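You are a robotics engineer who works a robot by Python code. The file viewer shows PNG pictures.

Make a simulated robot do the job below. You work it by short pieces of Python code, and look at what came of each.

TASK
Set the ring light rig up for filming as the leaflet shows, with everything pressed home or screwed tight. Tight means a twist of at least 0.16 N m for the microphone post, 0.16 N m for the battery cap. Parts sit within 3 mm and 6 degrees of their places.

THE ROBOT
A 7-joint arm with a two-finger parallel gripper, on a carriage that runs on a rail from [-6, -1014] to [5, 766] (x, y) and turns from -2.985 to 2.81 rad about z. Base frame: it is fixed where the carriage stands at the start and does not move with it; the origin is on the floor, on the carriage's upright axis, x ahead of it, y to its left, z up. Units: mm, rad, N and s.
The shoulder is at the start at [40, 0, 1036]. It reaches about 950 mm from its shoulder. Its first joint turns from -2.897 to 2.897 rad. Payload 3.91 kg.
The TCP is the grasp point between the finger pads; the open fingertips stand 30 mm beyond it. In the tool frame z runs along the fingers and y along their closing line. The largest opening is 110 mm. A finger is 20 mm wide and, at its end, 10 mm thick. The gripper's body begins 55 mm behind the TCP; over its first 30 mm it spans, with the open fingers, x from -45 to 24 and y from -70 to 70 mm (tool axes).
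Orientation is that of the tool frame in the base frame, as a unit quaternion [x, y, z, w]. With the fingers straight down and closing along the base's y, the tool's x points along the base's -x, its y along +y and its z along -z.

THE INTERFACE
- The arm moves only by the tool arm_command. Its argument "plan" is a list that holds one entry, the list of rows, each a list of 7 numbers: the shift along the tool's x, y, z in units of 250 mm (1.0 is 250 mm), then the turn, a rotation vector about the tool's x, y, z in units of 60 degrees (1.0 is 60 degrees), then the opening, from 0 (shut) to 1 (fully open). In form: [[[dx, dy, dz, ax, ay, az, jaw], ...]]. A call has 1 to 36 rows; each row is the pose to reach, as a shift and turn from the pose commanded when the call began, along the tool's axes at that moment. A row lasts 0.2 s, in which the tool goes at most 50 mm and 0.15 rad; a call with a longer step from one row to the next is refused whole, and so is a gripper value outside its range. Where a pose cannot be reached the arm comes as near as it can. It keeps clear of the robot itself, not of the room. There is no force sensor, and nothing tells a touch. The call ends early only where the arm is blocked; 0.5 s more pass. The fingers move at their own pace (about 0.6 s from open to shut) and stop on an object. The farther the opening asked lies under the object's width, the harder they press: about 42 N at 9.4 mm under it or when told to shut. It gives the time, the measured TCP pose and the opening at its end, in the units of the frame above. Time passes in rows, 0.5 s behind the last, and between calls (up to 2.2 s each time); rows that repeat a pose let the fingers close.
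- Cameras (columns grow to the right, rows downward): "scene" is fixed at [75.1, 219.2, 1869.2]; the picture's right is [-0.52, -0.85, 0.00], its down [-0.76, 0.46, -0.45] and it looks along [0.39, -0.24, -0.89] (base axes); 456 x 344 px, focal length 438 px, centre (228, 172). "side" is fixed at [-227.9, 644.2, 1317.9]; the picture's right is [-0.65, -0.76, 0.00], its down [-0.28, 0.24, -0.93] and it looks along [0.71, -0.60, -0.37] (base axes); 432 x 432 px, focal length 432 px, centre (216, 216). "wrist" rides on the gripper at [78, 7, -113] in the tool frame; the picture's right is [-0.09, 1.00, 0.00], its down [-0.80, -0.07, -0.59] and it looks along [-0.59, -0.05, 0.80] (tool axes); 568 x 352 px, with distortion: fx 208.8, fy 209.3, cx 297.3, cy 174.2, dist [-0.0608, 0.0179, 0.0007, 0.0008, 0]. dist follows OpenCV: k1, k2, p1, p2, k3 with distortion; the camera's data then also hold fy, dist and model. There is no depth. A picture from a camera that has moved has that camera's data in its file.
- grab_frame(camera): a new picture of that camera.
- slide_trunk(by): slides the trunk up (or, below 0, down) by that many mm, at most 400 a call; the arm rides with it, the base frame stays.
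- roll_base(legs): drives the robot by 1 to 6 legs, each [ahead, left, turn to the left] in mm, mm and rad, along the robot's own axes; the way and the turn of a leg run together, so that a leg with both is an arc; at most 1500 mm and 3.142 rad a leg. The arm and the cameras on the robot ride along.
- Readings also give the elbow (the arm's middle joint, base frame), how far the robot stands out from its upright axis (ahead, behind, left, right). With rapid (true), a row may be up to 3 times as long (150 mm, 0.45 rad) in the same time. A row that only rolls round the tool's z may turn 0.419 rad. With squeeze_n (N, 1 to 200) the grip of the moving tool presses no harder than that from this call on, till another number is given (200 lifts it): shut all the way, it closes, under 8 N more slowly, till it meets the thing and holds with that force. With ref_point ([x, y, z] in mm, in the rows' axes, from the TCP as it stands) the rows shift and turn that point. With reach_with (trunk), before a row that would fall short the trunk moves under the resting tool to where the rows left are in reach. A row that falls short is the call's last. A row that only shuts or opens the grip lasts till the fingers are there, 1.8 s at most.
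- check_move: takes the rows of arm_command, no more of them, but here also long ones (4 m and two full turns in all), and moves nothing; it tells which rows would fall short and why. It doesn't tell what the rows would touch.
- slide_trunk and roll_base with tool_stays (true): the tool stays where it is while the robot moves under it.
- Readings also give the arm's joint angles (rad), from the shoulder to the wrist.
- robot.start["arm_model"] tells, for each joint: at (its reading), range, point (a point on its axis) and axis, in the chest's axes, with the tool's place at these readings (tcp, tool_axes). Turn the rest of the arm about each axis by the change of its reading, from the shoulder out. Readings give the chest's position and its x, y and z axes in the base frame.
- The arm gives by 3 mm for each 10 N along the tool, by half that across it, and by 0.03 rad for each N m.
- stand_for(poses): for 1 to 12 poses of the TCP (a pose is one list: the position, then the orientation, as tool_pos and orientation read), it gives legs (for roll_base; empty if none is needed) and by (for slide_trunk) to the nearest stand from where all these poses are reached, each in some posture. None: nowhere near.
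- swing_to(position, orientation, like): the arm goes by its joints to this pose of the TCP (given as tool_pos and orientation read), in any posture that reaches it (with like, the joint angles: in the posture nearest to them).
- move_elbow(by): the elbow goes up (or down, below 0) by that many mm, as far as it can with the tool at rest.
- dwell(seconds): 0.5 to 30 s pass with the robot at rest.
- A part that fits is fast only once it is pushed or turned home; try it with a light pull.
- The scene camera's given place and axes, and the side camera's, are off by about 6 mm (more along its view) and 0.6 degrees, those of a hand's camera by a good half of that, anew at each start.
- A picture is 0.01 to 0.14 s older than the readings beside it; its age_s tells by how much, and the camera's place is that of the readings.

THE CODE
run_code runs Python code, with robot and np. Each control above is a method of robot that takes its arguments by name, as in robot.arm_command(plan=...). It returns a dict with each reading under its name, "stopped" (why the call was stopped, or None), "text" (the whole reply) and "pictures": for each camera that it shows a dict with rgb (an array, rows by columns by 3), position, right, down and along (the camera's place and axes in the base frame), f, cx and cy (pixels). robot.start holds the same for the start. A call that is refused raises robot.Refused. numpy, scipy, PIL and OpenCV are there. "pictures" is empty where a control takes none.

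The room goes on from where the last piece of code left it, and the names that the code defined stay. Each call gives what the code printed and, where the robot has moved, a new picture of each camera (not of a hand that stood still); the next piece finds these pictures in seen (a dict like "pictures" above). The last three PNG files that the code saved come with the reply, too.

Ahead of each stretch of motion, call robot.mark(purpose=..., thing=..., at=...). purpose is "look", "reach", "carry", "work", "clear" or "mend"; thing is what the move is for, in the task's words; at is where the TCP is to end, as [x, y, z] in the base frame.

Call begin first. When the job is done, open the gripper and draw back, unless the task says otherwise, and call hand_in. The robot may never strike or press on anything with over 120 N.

Request:
begin()

```text
The code runs in /workdir/runs/start0.
t: 0.0
tool_pos: [214.9, -388.4, 1063.0]
orientation: [0.0, 1.0, 0.0, 0.0]
finger_gap: 110.0
joint angles: [0.812, 0.152, -0.368, 1.927, 0.061, 1.073, -1.206]
elbow: [96.4, -76.1, 1406.3]
trunk travel left (down, up): [-481.0, 109.0]
robot x, y, heading: [-2.9, 0.7, 0.001]
stands out: [266.0, 209.0, 977.0, 1225.0]
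chest position: [0.0, -0.3, 1036.1]
chest axes: [[1.0, 0.0, 0.0], [0.0, 1.0, 0.0], [0.0, 0.0, 1.0]]
at 0 s; pictures: scene, wrist, side
```

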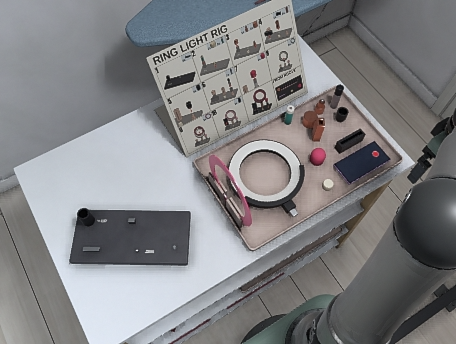

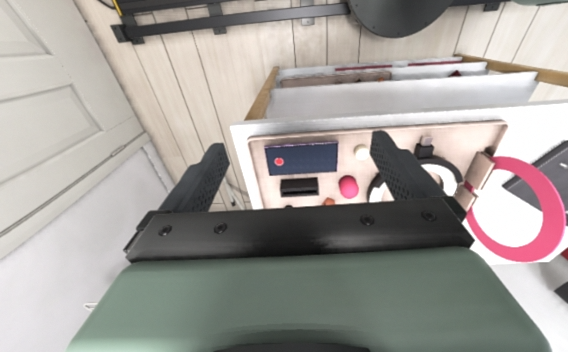

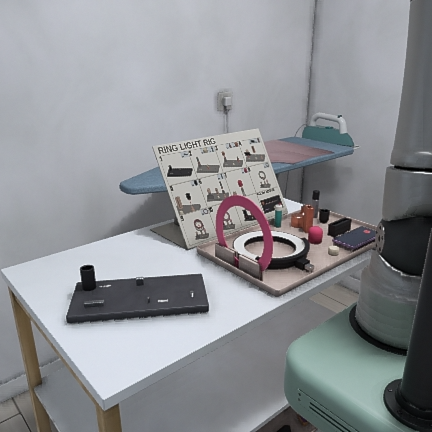

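```python
from PIL import Image
import cv2, os, json
print(robot.start.keys())
print(robot.start['text'])
print(robot.start['arm_model'])
for k,p in robot.start['pictures'].items():
    print(k,{a:(b if a!='rgb' else b.shape) for a,b in p.items()})
def crop(p,box,s,name):
    im=Image.fromarray(p['rgb'] if isinstance(p,dict) else p).crop(box)
    im=im.resize((int(im.width*s),int(im.height*s)),Image.LANCZOS); im.save(name)
P0=robot.start['pictures']
crop(P0['scene'],(140,0,320,160),7,'a.png')
crop(P0['scene'],(185,75,415,260),5,'b.png')
crop(P0['side'],(140,120,300,260),7,'c.png')
```

```text
dict_keys(['stopped', 'text', 't', 'tool_pos', 'orientation', 'finger_gap', 'joint angles', 'elbow', 'trunk travel left (down, up)', 'robot x, y, heading', 'stands out', 'chest position', 'chest axes', 'pictures', 'arm_model'])
t: 0.0
tool_pos: [214.9, -388.4, 1063.0]
orientation: [0.0, 1.0, 0.0, 0.0]
finger_gap: 110.0
joint angles: [0.812, 0.152, -0.368, 1.927, 0.061, 1.073, -1.206]
elbow: [96.4, -76.1, 1406.3]
trunk travel left (down, up): [-481.0, 109.0]
robot x, y, heading: [-2.9, 0.7, 0.001]
stands out: [266.0, 209.0, 977.0, 1225.0]
chest position: [0.0, -0.3, 1036.1]
chest axes: [[1.0, 0.0, 0.0], [0.0, 1.0, 0.0], [0.0, 0.0, 1.0]]
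{'at': [0.8121, 0.15184, -0.36826, 1.92667, 0.06196, 1.0739, -1.20602], 'range': [[-2.86234, 2.86234], [-1.46608, 2.05949], [-2.56563, 2.56563], [0.03491, 2.56563], [-2.86234, 2.86234], [-2.00713, 2.00713], [-3.00197, 3.00197]], 'point': [[40.0, 0.0, -160.0], [40.0, 0.0, 0.0], [51.9, -12.5, 112.7], [93.7, -76.4, 370.3], [138.4, -187.0, 348.5], [215.2, -388.0, 231.8], [215.2, -388.0, 161.8]], 'axis': [[0.0, 0.0, -1.0], [0.7257, 0.688, 0.0], [0.1041, -0.1098, 0.9885], [0.9218, 0.3837, -0.0545], [0.3136, -0.8212, -0.4768], [0.9342, 0.3569, -0.0001], [-0.0001, 0.0, -1.0]], 'slides': [False, False, False, False, False, False, False], 'tcp': [215.2, -388.0, 26.8], 'tool_axes': [[-1.0, -0.0001, 0.0001], [-0.0001, 1.0, 0.0], [-0.0001, 0.0, -1.0]]}
scene {'position': array([  75.1,  219.2, 1869.2]), 'right': array([-0.5221, -0.8529,  0.    ]), 'down': array([-0.7595,  0.4649, -0.4549]), 'along': array([ 0.388 , -0.2375, -0.8905]), 'f': 437.8, 'cx': 228.0, 'cy': 172.0, 'age_s': 0.057, 'rgb': (344, 456, 3)}
wrist {'position': array([ 137.1, -381.8, 1174.9]), 'right': array([0.0877, 0.9961, 0.    ]), 'down': array([ 0.8016, -0.0706,  0.5936]), 'along': array([ 0.5913, -0.0521, -0.8048]), 'f': 208.8, 'cx': 297.3, 'cy': 174.2, 'fy': 209.3, 'dist': array([-0.0608,  0.0179,  0.0007,  0.0008,  0.    ]), 'model': 'radial', 'age_s': 0.04, 'rgb': (352, 568, 3)}
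side {'position': array([-227.9,  644.2, 1317.9]), 'right': array([-0.6467, -0.7628,  0.    ]), 'down': array([-0.283 ,  0.24  , -0.9286]), 'along': array([ 0.7083, -0.6005, -0.3711]), 'f': 431.9, 'cx': 216.0, 'cy': 216.0, 'age_s': 0.061, 'rgb': (432, 432, 3)}
at 0 s; pictures: a.png, b.png, c.png
```

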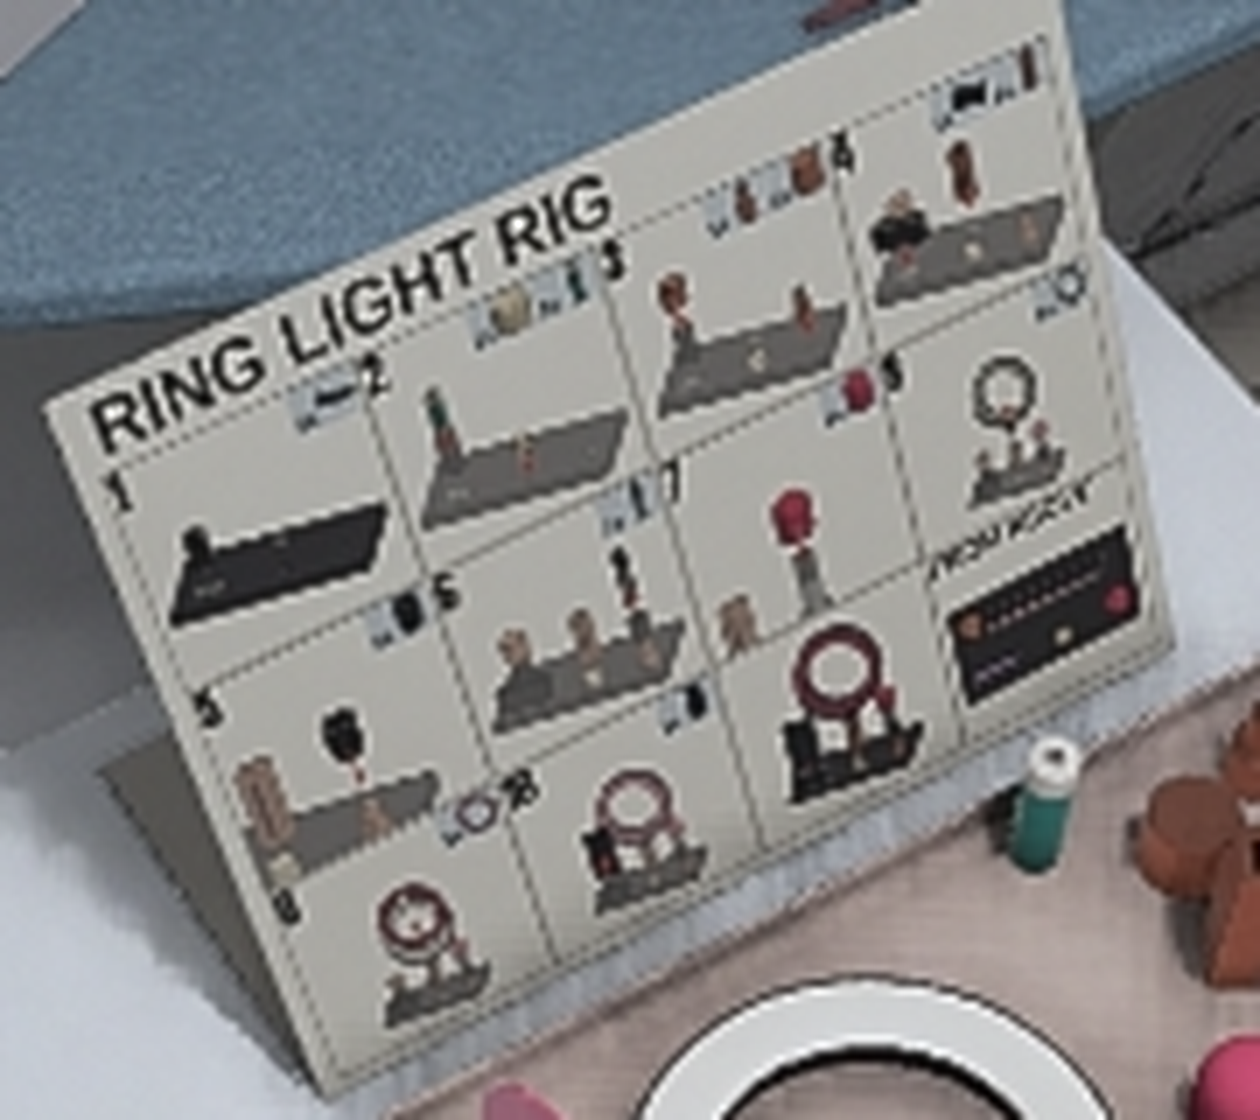

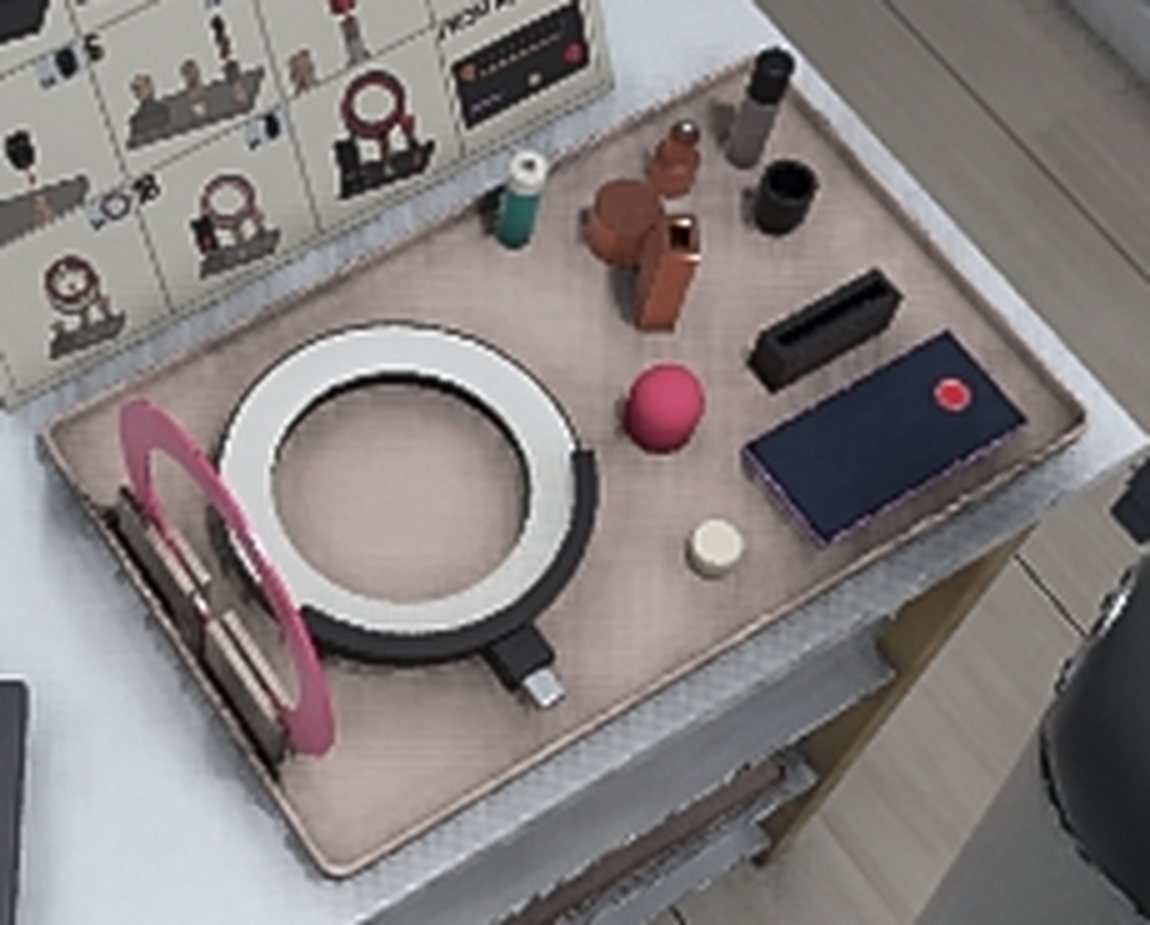

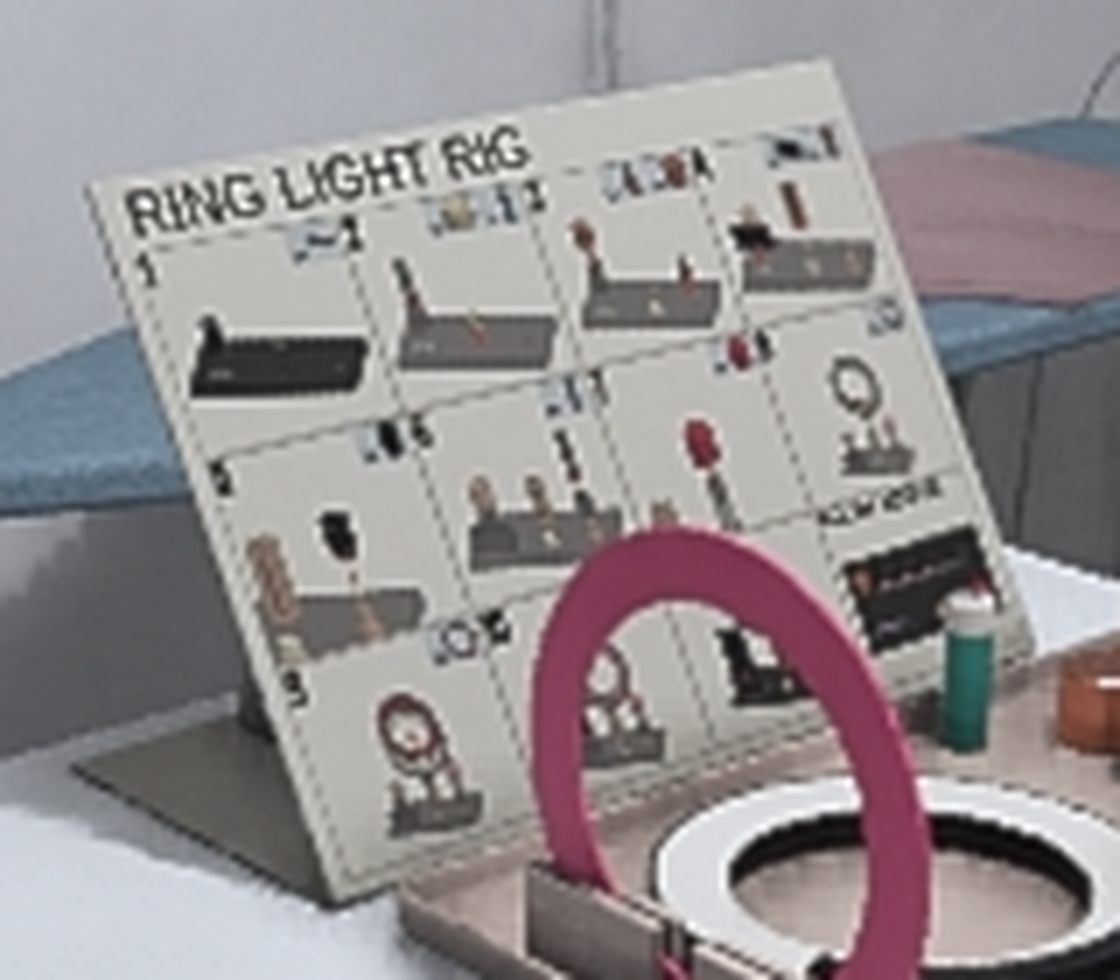

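```python
crop(P0['scene'],(60,195,200,275),8,'a.png')
crop(P0['side'],(55,250,220,335),7,'b.png')
crop(P0['side'],(190,180,390,300),6,'c.png')
```

```text
at 0 s; pictures: a.png, b.png, c.png
```

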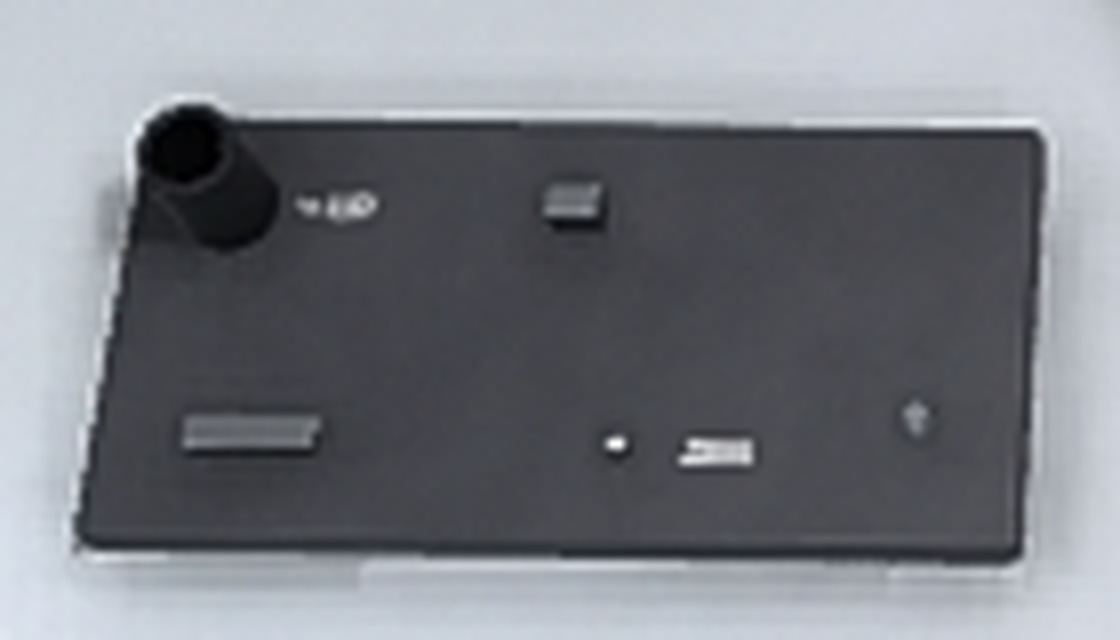

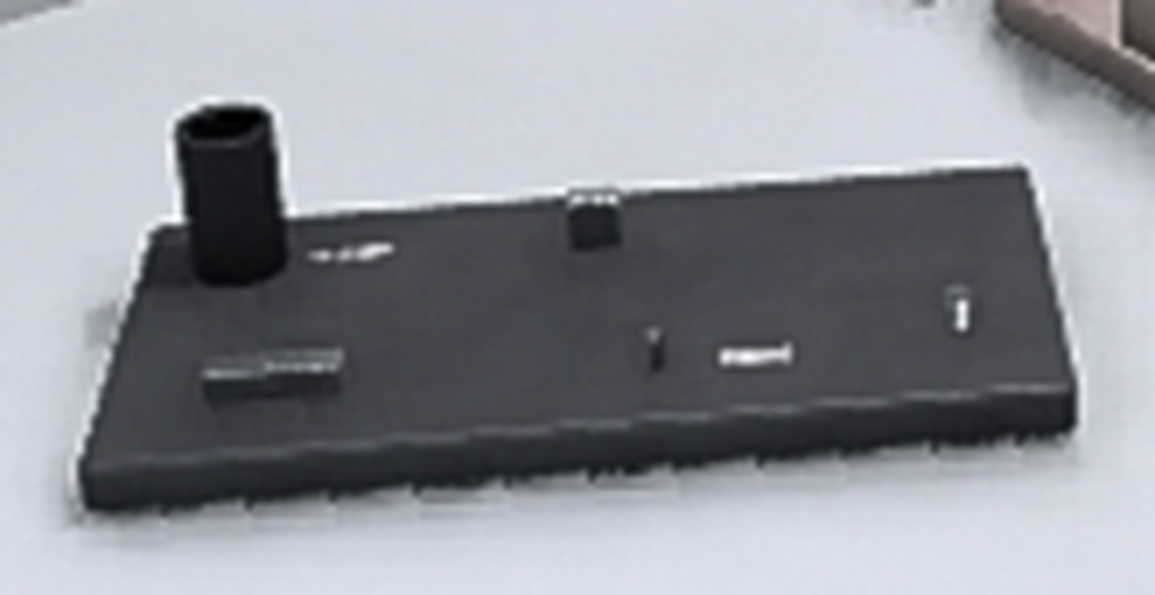

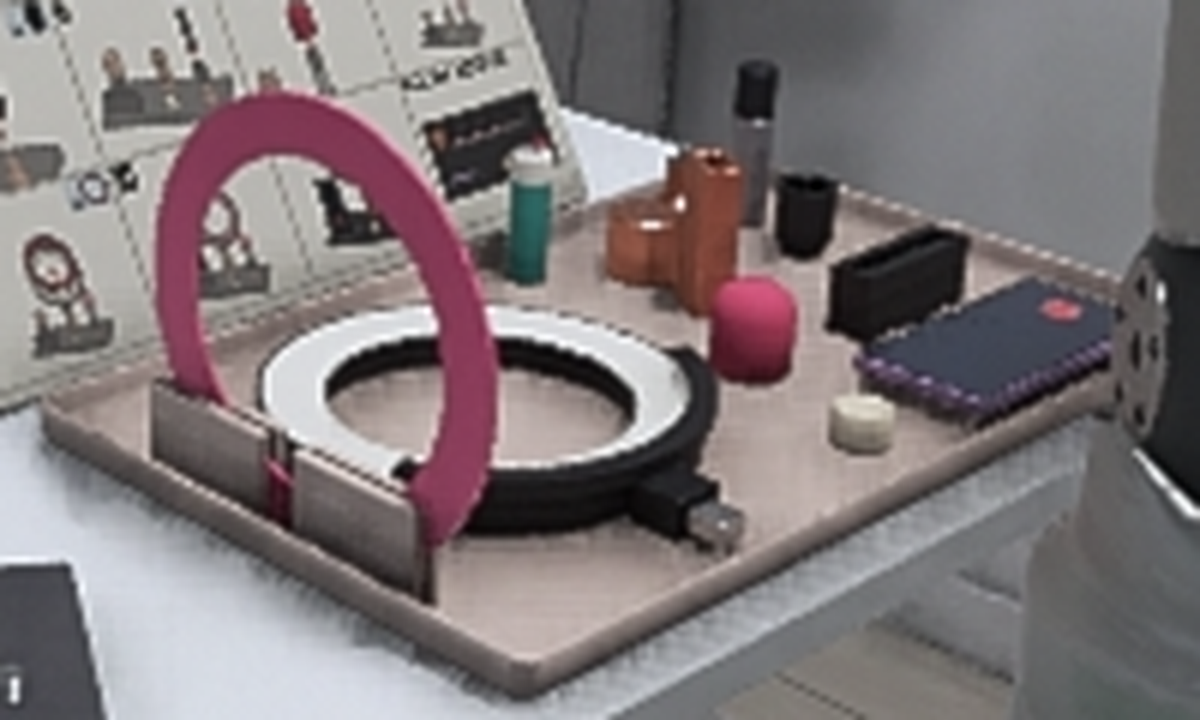

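```python
crop(P0['wrist'],(230,100,568,270),4,'a.png')
crop(P0['scene'],(0,0,456,344),3,'b.png')
crop(P0['side'],(0,0,432,432),3,'c.png')
```

```text
at 0 s; pictures: a.png, b.png, c.png
```

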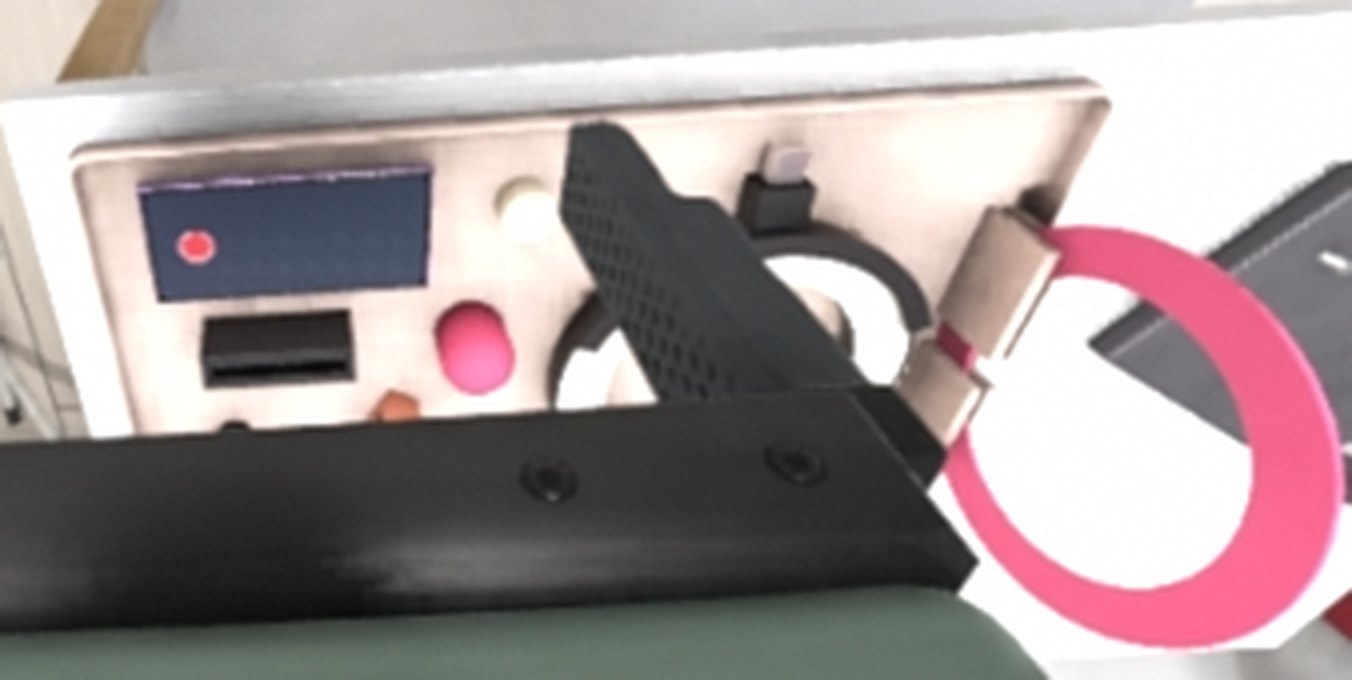

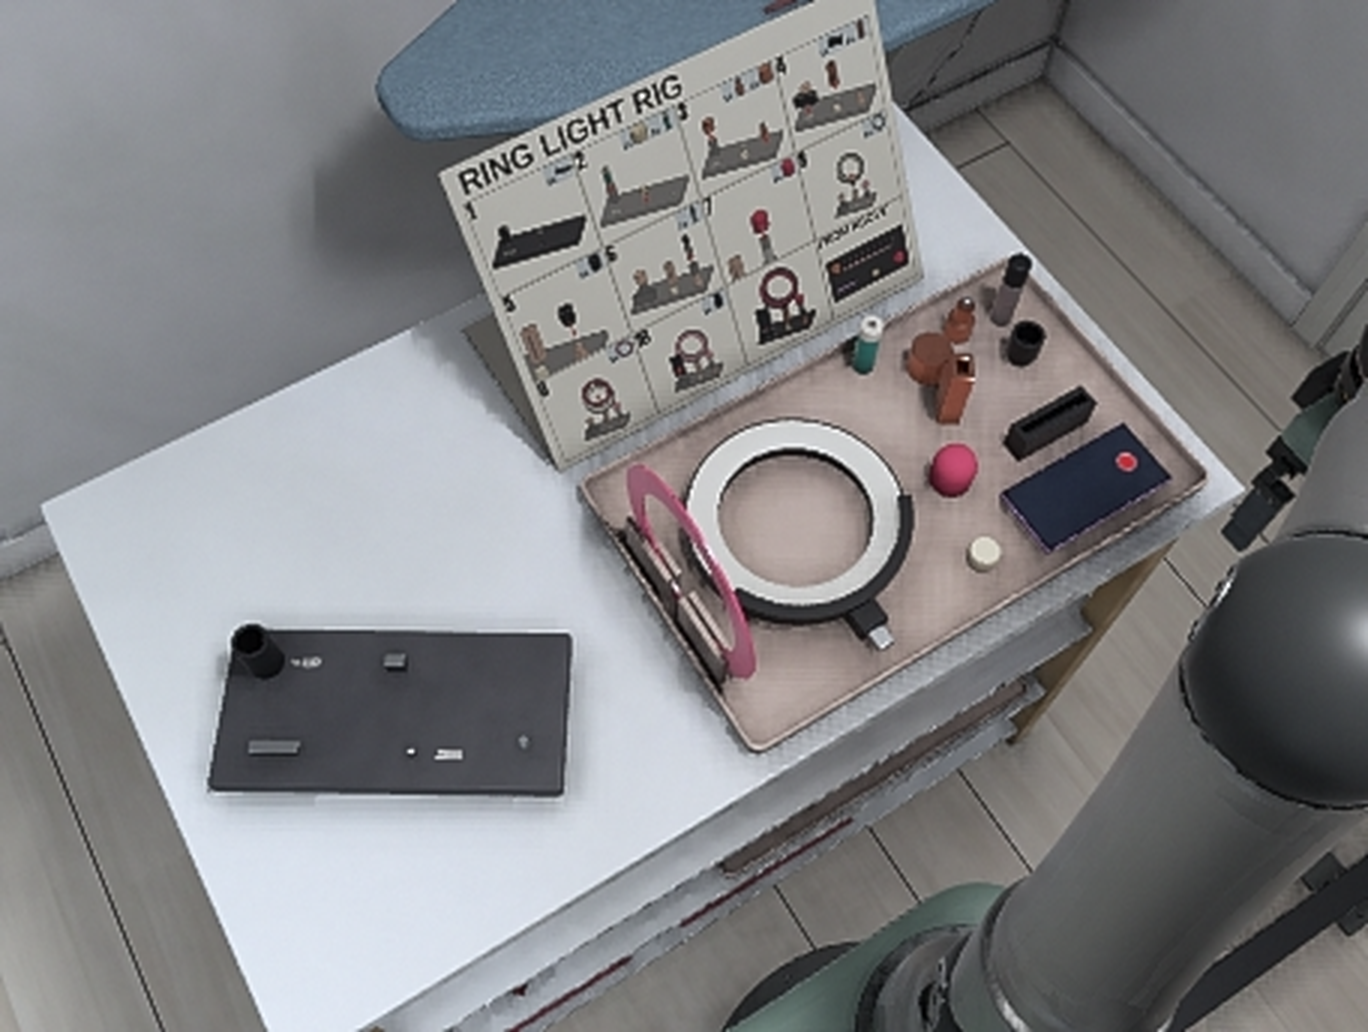

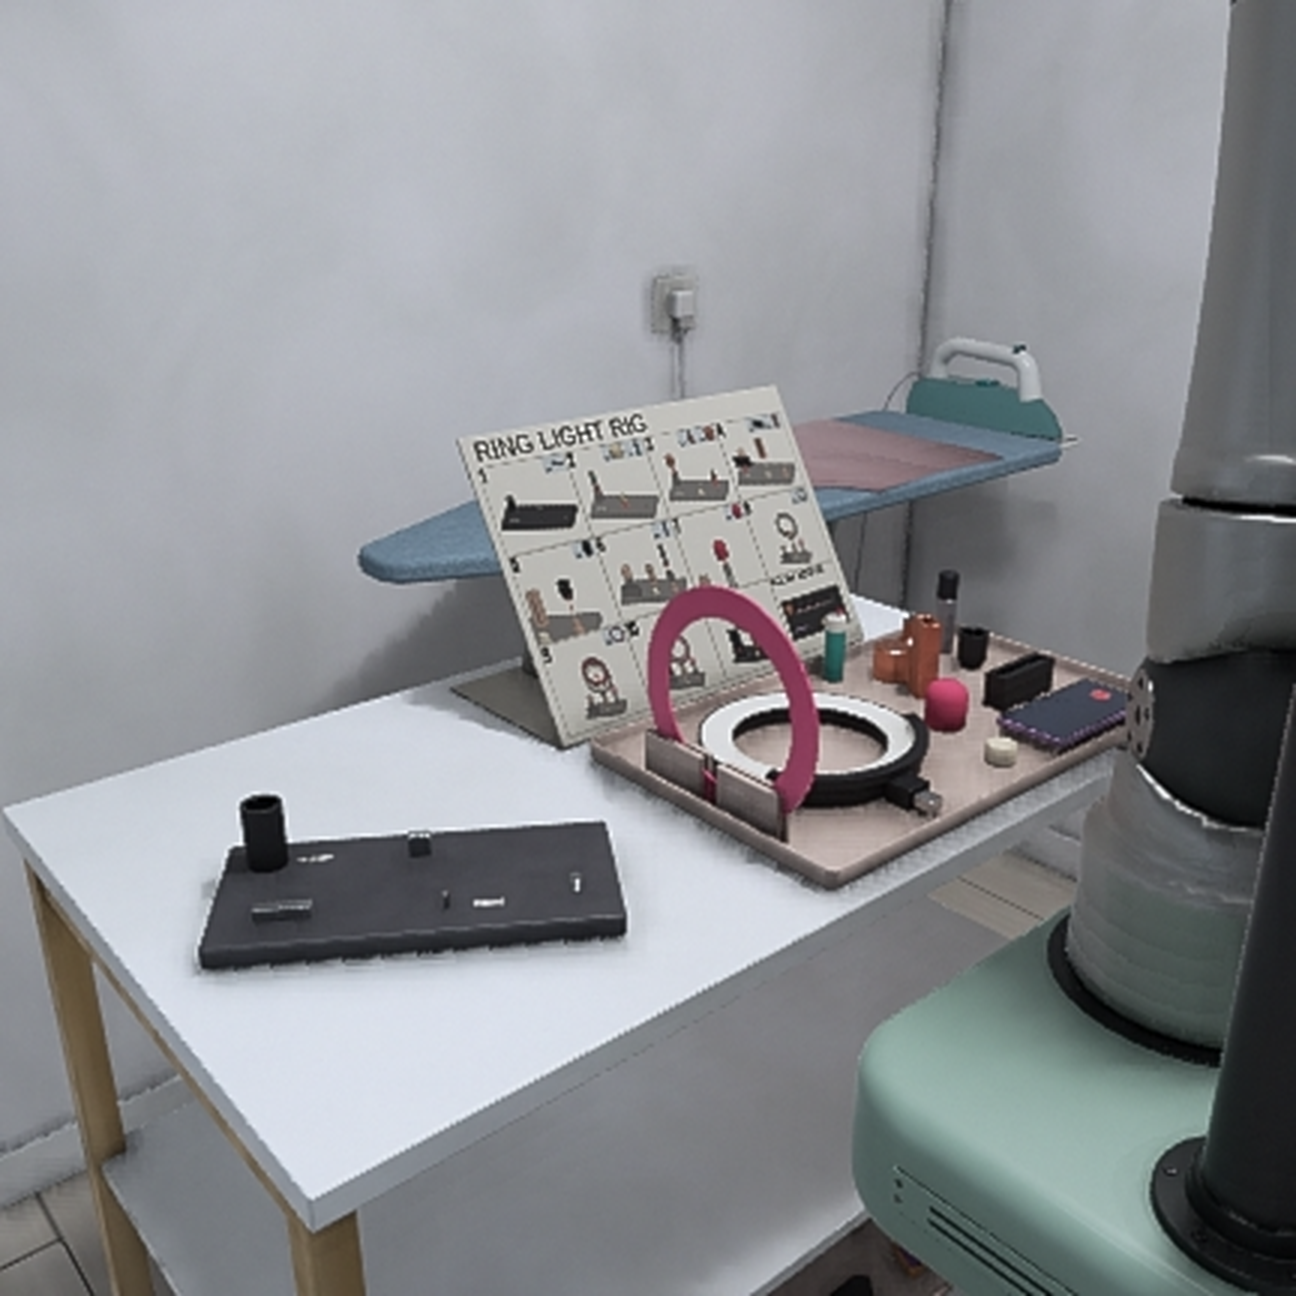

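```python
from scipy.spatial.transform import Rotation as Rot, Slerp
from scipy.optimize import least_squares
np.set_printoptions(precision=2,suppress=True,linewidth=160)
def camR(p): return np.array([p['right'],p['down'],p['along']],float)
def ray(p,uv):
    u,v=uv
    if 'dist' in p:
        K=np.array([[p['f'],0,p['cx']],[0,p['fy'],p['cy']],[0,0,1]])
        x,y=cv2.undistortPointsIter(np.array([[[u,v]]],float),K,np.array(p['dist'],float),None,None,(3,100,1e-9))[0,0]
    else: x,y=(u-p['cx'])/p['f'],(v-p['cy'])/p['f']
    d=camR(p).T@np.array([x,y,1.]); return np.array(p['position'],float),d/np.linalg.norm(d)
def proj(p,X):
    X=np.atleast_2d(np.array(X,float)); c=(X-np.array(p['position']))@camR(p).T
    x,y=c[:,0]/c[:,2],c[:,1]/c[:,2]
    if 'dist' in p:
        k1,k2,p1,p2,k3=p['dist']; r2=x*x+y*y; k=1+k1*r2+k2*r2**2+k3*r2**3
        x,y=x*k+2*p1*x*y+p2*(r2+2*x*x), y*k+p1*(r2+2*y*y)+2*p2*x*y
    o=np.stack([p['f']*x+p['cx'],p.get('fy',p['f'])*y+p['cy']],1)
    return o[0] if len(o)==1 else o
def onz(p,uv,z):
    o,d=ray(p,uv); return o+d*(z-o[2])/d[2]
def tri(*obs):
    A=np.zeros((3,3));b=np.zeros(3)
    for p,uv in obs:
        o,d=ray(p,uv);M=np.eye(3)-np.outer(d,d);A+=M;b+=M@o
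    X=np.linalg.solve(A,b)
    return X,[round(float(np.linalg.norm(proj(p,X)-uv)),2) for p,uv in obs]
S,D,W=P0['scene'],P0['side'],P0['wrist']
sb=lambda x,y:(60+x/8,195+y/8); db=lambda x,y:(55+x/7,250+y/7)
st=lambda x,y:(185+x/5,75+y/5); dt=lambda x,y:(190+x/6,180+y/6)
f3=lambda x,y:(x/3,y/3)
pts={'tube top':(sb(183,145),db(225,122)),'tab':(sb(574,200),db(594,197)),'rail':(sb(251,432),db(273,362)),'pin':(sb(614,441),db(654,333)),'stud':(sb(916,408),db(958,292)),
'plate FL':(sb(78,543),db(82,462)),'plate FR':(sb(1024,552),db(1075,382)),'plate BR':(sb(1046,130),db(1028,168)),
'batt top':(st(528,167),dt(531,155)),'cap top':(st(627,207),dt(648,212)),'pole top':(st(683,232),dt(712,157)),'mic top':(st(775,62),dt(757,68)),'cup top':(st(790,180),dt(807,180)),
'knob top':(st(717,545),dt(862,405)),'red dot':(st(952,394),dt(1060,308)),'foam':(st(665,400),dt(753,310)),'cradle':(st(830,320),dt(900,250)),
'table c':(f3(42,505),f3(5,808)),'leaf TL':(f3(440,173),f3(457,437)),'leaf BL':(f3(561,468),f3(563,745)),'leaf BR':(f3(924,277),f3(862,643)),'tray FL':(f3(757,750),f3(832,872))}
for k,(a,b) in pts.items(): print(k,*tri((S,a),(D,b)))
```

```text
tube top [605.97 314.6  855.78] [0.56, 0.65]
tab [542.22 219.78 821.04] [0.26, 0.3]
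rail [528.22 338.9  815.06] [0.11, 0.15]
pin [466.47 244.19 816.16] [0.09, 0.12]
stud [426.88 159.08 815.33] [0.3, 0.35]
plate FL [526.72 399.37 807.49] [0.07, 0.11]
plate FR [373.55 153.32 806.38] [0.49, 0.56]
plate BR [492.98  77.82 801.02] [0.01, 0.02]
batt top [ 596.48 -306.33  854.59] [0.02, 0.01]
cap top [ 560.03 -356.59  821.45] [0.42, 0.38]
pole top [ 511.29 -345.8   868.09] [0.51, 0.48]
mic top [ 571.71 -456.51  875.3 ] [0.1, 0.07]
cup top [ 523.92 -443.34  828.14] [0.06, 0.04]
knob top [ 366.08 -274.62  808.13] [0.09, 0.1]
red dot [ 372.58 -445.32  804.75] [0.12, 0.1]
foam [ 447.37 -298.87  820.38] [0.2, 0.18]
cradle [ 439.19 -405.3   825.16] [0.01, 0.02]
table c [870.42 433.05 782.19] [0.55, 0.63]
leaf TL [ 798.75    7.09 1052.15] [0.09, 0.08]
leaf BL [650.34   3.09 787.43] [0.03, 0.03]
leaf BR [ 658.18 -426.59  777.09] [0.24, 0.23]
tray FL [320.98  -2.13 803.27] [0.25, 0.28]
at 0 s; pictures: none, as the robot has not moved
```

```python
import pickle
LOG=[dict(tag='start',pics=P0,tcp=np.array(robot.start['tool_pos']),q=np.array(robot.start['orientation']),gap=110.)]
RD=Rot.from_quat([0,1,0,0])
def ori(yaw=0,tilt=0,side=0):
    # yaw about base z (deg); tilt>0: fingers point forward (away from the camera side)
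    return Rot.from_euler('z',yaw,degrees=True)*Rot.from_euler('x',side,degrees=True)*Rot.from_euler('y',-tilt,degrees=True)*RD
CMD=dict(p=np.array(robot.start['tool_pos'],float),R=RD,j=110.)
def path(wps,start=None):
    # wps: dicts p,R,j(mm),v(mm/row),w(rad/row),b(blend mm),hold(rows)
    s=start or CMD
    nodes=[dict(p=s['p'],R=s['R'],j=s['j'])]
    for w in wps:
        n=dict(nodes[-1]);n={k:n[k] for k in 'pRj'};n.update(w);n['p']=np.array(n['p'],float);nodes.append(n)
    out=[]
    def seg(a,b,t):
        return (a['p']+(b['p']-a['p'])*t, a['R']*Rot.from_rotvec((a['R'].inv()*b['R']).as_rotvec()*t), a['j']+(b['j']-a['j'])*t)
    # dense polyline with rounded corners
    dense=[]
    for i in range(1,len(nodes)):
        a,b=nodes[i-1],nodes[i];L=np.linalg.norm(b['p']-a['p'])
        for t in np.linspace(0,1,101)[(0 if i==1 else 1):]:
            p,R,j=seg(a,b,t)
            for k,dist in ((i-1,t*L),(i,(1-t)*L)):
                if 0<k<len(nodes)-1 and nodes[k].get('b',0)>0:
                    u0=nodes[k-1]['p']-nodes[k]['p'];u1=nodes[k+1]['p']-nodes[k]['p']
                    r=min(nodes[k]['b'],np.linalg.norm(u0)/2,np.linalg.norm(u1)/2)
                    if dist<r:
                        u0=u0/np.linalg.norm(u0);u1=u1/np.linalg.norm(u1)
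                        q=0.5-0.5*dist/r if k==i else 0.5+0.5*dist/r
                        p=nodes[k]['p']+(1-q)**2*r*u0+q*q*r*u1
            dense.append((p,R,j,i))
    # time: rows per piece; stops at nodes without blend
    groups=[];cur=[dense[0]];T=[0.]
    for k in range(1,len(dense)):
        p,R,j,i=dense[k];n=nodes[i];pp,RR=dense[k-1][:2]
        dt=max(np.linalg.norm(p-pp)/n.get('v',44),(RR.inv()*R).magnitude()/n.get('w',0.135),1e-6)
        cur.append(dense[k]);T.append(T[-1]+dt)
        if k==len(dense)-1 or (dense[k+1][3]!=i and n.get('b',0)==0):
            N=max(1,int(np.ceil(T[-1]-1e-3)));T=np.array(T)
            for t in np.linspace(0,T[-1],N+1)[1:]:
                m=min(max(np.searchsorted(T,t),1),len(T)-1);f=(t-T[m-1])/(T[m]-T[m-1])
                out.append(seg(dict(zip('pRj',cur[m-1][:3])),dict(zip('pRj',cur[m][:3])),min(f,1)))
            out+= [out[-1]]*n.get('hold',0)
            cur=[dense[k]];T=[0.]
    return out
def torows(poses,s=None):
    s=s or CMD
    return [[*map(float,s['R'].inv().apply(p-s['p'])/250),*map(float,(s['R'].inv()*R).as_rotvec()/(np.pi/3)),float(np.clip(j/110,0,1))] for p,R,j in poses]
LAST=robot.start
def report(r,tag):
    global LAST
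    LAST=r
    p=np.array(r['tool_pos']);R=Rot.from_quat(r['orientation'])
    LOG.append(dict(tag=tag,pics=r['pictures'],tcp=p,q=np.array(r['orientation']),gap=r['finger_gap'],cmd=dict(CMD),joints=r['joint angles'],chest=r['chest position']))
    print(f"[{len(LOG)-1}] {tag} t={r['t']} tcp={p} err={p-CMD['p']} rerr(deg)={np.degrees((R*CMD['R'].inv()).as_rotvec())} gap={r['finger_gap']} stopped={r['stopped']} J={r['joint angles']}")
def run(poses,tag='',**kw):
    while poses:
        n=len(poses) if len(poses)<=36 else int(np.ceil(len(poses)/np.ceil(len(poses)/36)))
        ch,poses=poses[:n],poses[n:]
        r=robot.arm_command(plan=[torows(ch)],**kw)
        CMD.update(p=ch[-1][0],R=ch[-1][1],j=ch[-1][2])
        report(r,tag)
        if r['stopped']: print(r['text']);break
    return r
def go(wps,tag='',**kw): return run(path(wps),tag,**kw)
def check(wps):
    ps=path(wps);k=int(np.ceil(len(ps)/36));ps=ps[::-1][::k][::-1]
    print(robot.check_move(plan=[torows(ps)])['text'])
wp=[dict(p=[610,-215,1040],R=ori(0,43))]
check(wp)
robot.mark(purpose='look',thing='leaflet',at=[610,-215,1040])
r=go(wp,'leaflet1')
print(r['text'])
im=Image.fromarray(r['pictures']['wrist']['rgb']).rotate(180); im.resize((568*3,352*3),Image.LANCZOS).save('a.png')
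```

```text
every row is in reach
[1] leaflet1 t=2.5 tcp=[ 610.6 -215.1 1039. ] err=[ 0.6 -0.1 -1. ] rerr(deg)=[-0.06  0.18 -0.15] gap=110.0 stopped=None J=[0.546, 0.37, 0.105, 1.85, 0.873, 0.353, -1.204]
t: 2.5
tool_pos: [610.6, -215.1, 1039.0]
orientation: [0.001, 0.931, -0.001, 0.365]
finger_gap: 110.0
joint angles: [0.546, 0.37, 0.105, 1.85, 0.873, 0.353, -1.204]
elbow: [189.6, -86.1, 1375.3]
joints allow a turn about the tool's z of: [4.538, -3.491]
trunk travel left (down, up): [-481.0, 109.0]
robot x, y, heading: [-2.9, 0.7, 0.001]
stands out: [639.0, 209.0, 977.0, 1225.0]
chest position: [-0.2, -0.4, 1036.1]
chest axes: [[1.0, 0.0, 0.0002], [0.0, 1.0, 0.0001], [-0.0002, -0.0001, 1.0]]
Traceback (most recent call last):
  File "code5", line 75, in <module>
    im=Image.fromarray(r['pictures']['wrist']['rgb']).rotate(180); im.resize((568*3,352*3),Image.LANCZOS).save('a.png')
                       ~~~~~~~~~~~~~^^^^^^^^^
KeyError: 'wrist'
at 2 s; pictures: scene, wrist, side
```

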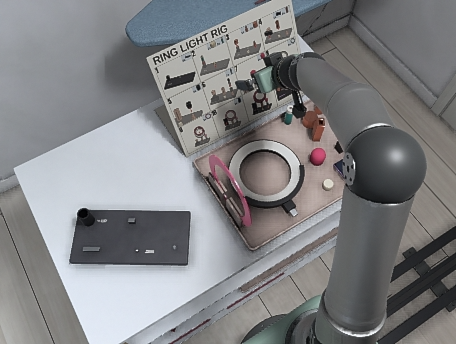

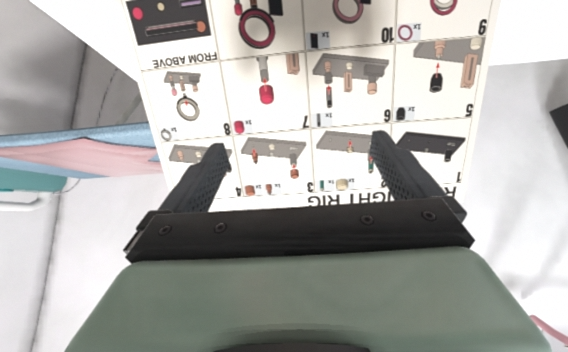

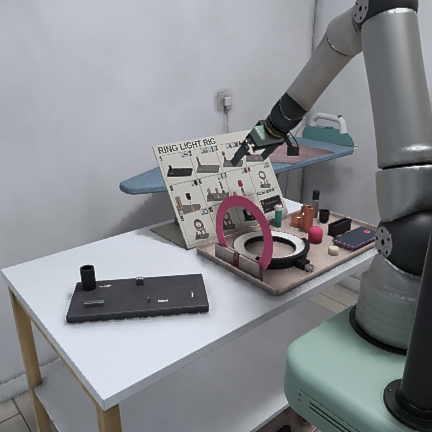

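```python
print(r['pictures'].keys(), seen.keys())
def snap(cams=('wrist','scene','side')):
    pics={}
    for c in cams:
        g=robot.grab_frame(camera=c); pics[c]=g['pictures'][c]
    LOG[-1]['pics']=pics
    return pics
g=robot.grab_frame(camera='wrist'); print(g['text']); print({a:b for a,b in g['pictures']['wrist'].items() if a!='rgb'})
print({a:b for a,b in seen['wrist'].items() if a!='rgb'})
P1=snap()
def avg(cam,n=6): return np.mean([robot.grab_frame(camera=cam)['pictures'][cam]['rgb'].astype(float) for _ in range(n)],0).astype(np.uint8)
im=Image.fromarray(P1['wrist']['rgb']).rotate(180)
crop(np.array(im),(70,140,270,352),6,'a.png');crop(np.array(im),(250,140,450,352),6,'b.png')
```

```text
dict_keys([]) dict_keys(['scene', 'wrist', 'side'])
taken
{'position': array([ 476.7, -209.5, 1068. ]), 'right': array([0.07, 1.  , 0.06]), 'down': array([ 0.18, -0.07,  0.98]), 'along': array([ 0.98, -0.05, -0.19]), 'f': 208.8, 'cx': 297.3, 'cy': 174.2, 'fy': 209.3, 'dist': array([-0.06,  0.02,  0.  ,  0.  ,  0.  ]), 'model': 'radial', 'age_s': 0.043}
{'position': array([ 476.7, -209.5, 1068. ]), 'right': array([0.07, 1.  , 0.06]), 'down': array([ 0.18, -0.07,  0.98]), 'along': array([ 0.98, -0.05, -0.19]), 'f': 208.8, 'cx': 297.3, 'cy': 174.2, 'fy': 209.3, 'dist': array([-0.06,  0.02,  0.  ,  0.  ,  0.  ]), 'model': 'radial', 'age_s': 0.043}
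at 2 s; pictures: a.png, b.png
```

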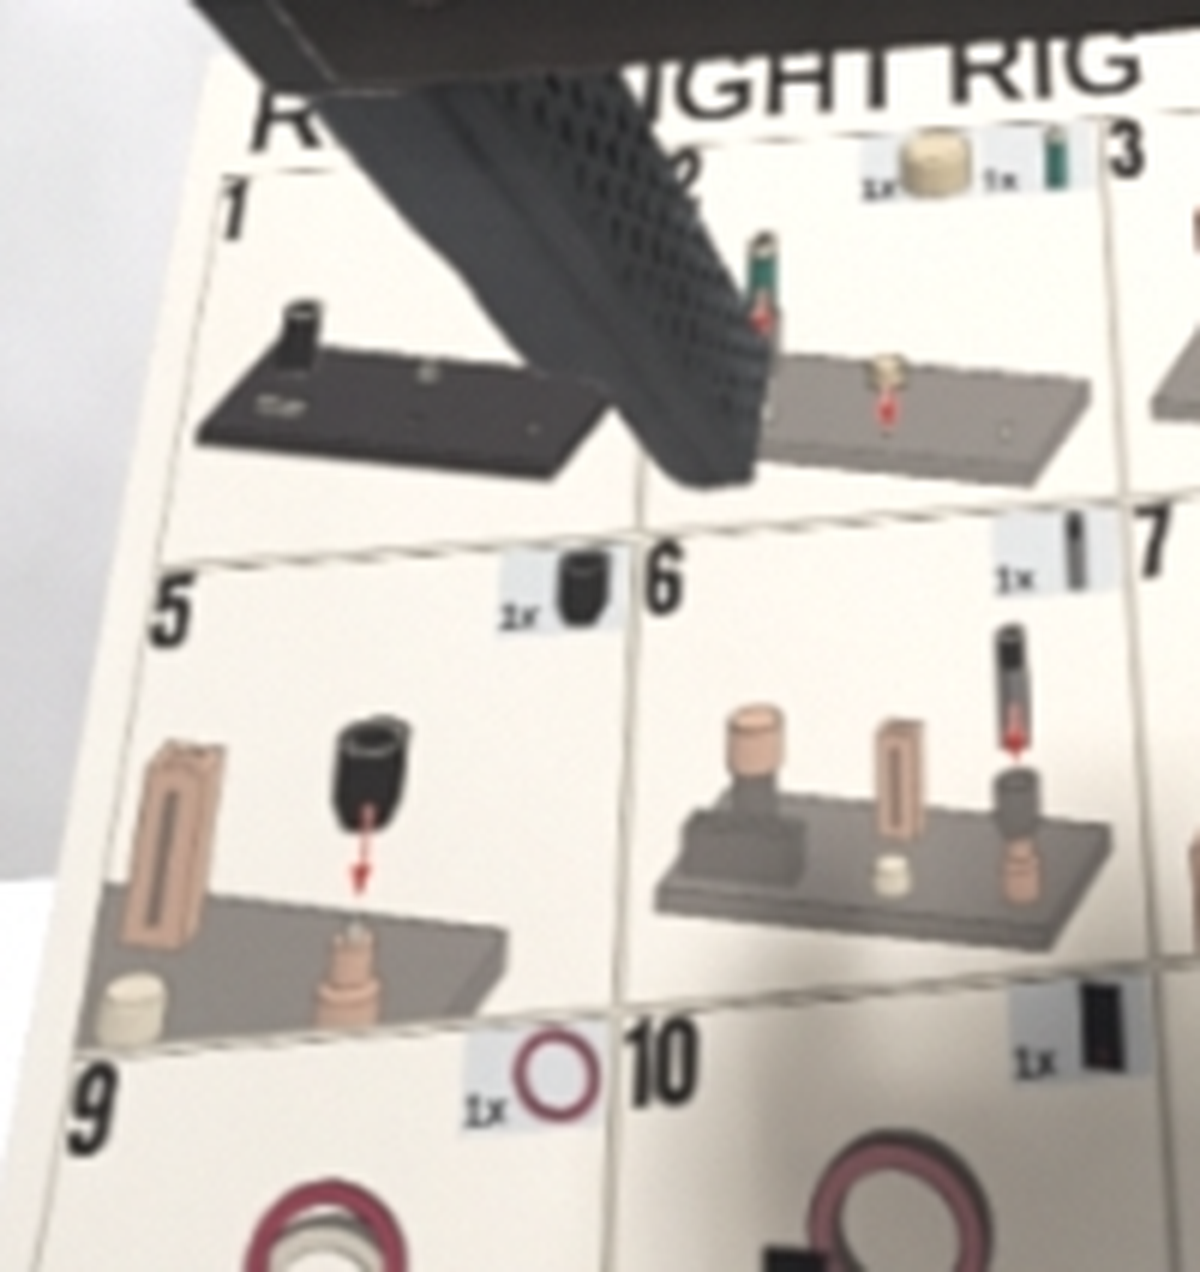

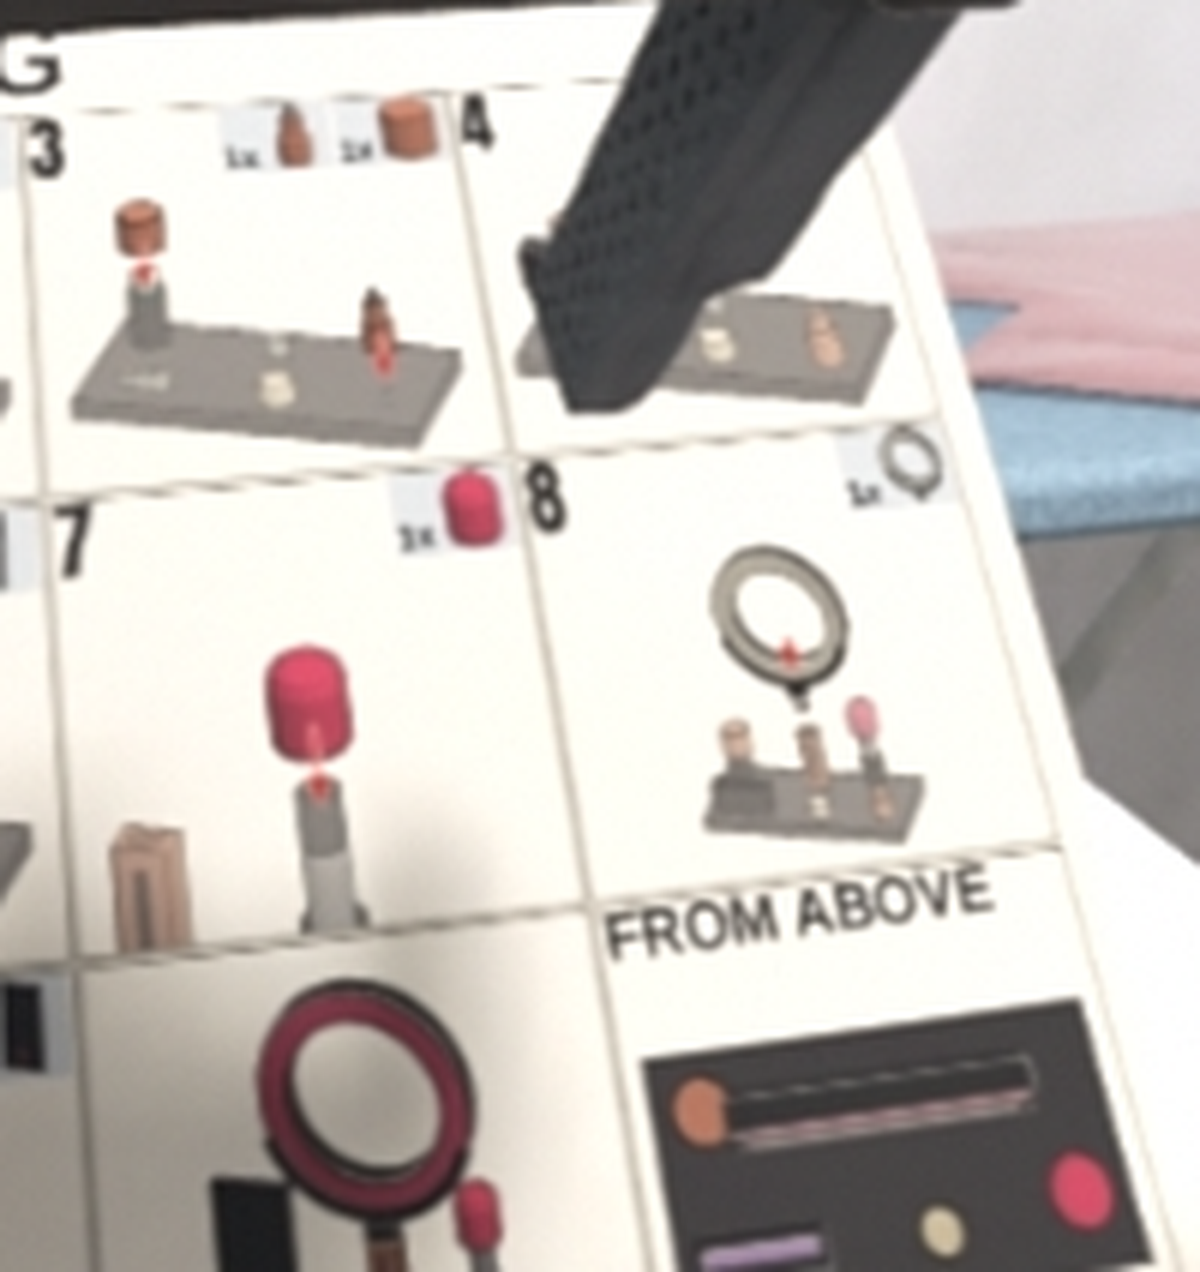

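```python
robot.mark(purpose='reach',thing='battery',at=[596,-285,930])
r=go([dict(p=[596,-285,930],R=ori(0,18),j=70)],'leaflet2')
P2=snap()
im=Image.fromarray(P2['wrist']['rgb']).rotate(180)
crop(np.array(im),(20,140,240,352),6,'a.png');crop(np.array(im),(200,140,420,352),6,'b.png')
```

```text
[2] leaflet2 t=3.8 tcp=[ 595.8 -285.1  929.7] err=[-0.2 -0.1 -0.3] rerr(deg)=[0.   0.17 0.  ] gap=69.9 stopped=None J=[0.377, 0.665, -0.213, 1.573, 0.457, 0.693, -0.85]
at 4 s; pictures: scene, wrist, side, a.png, b.png
```

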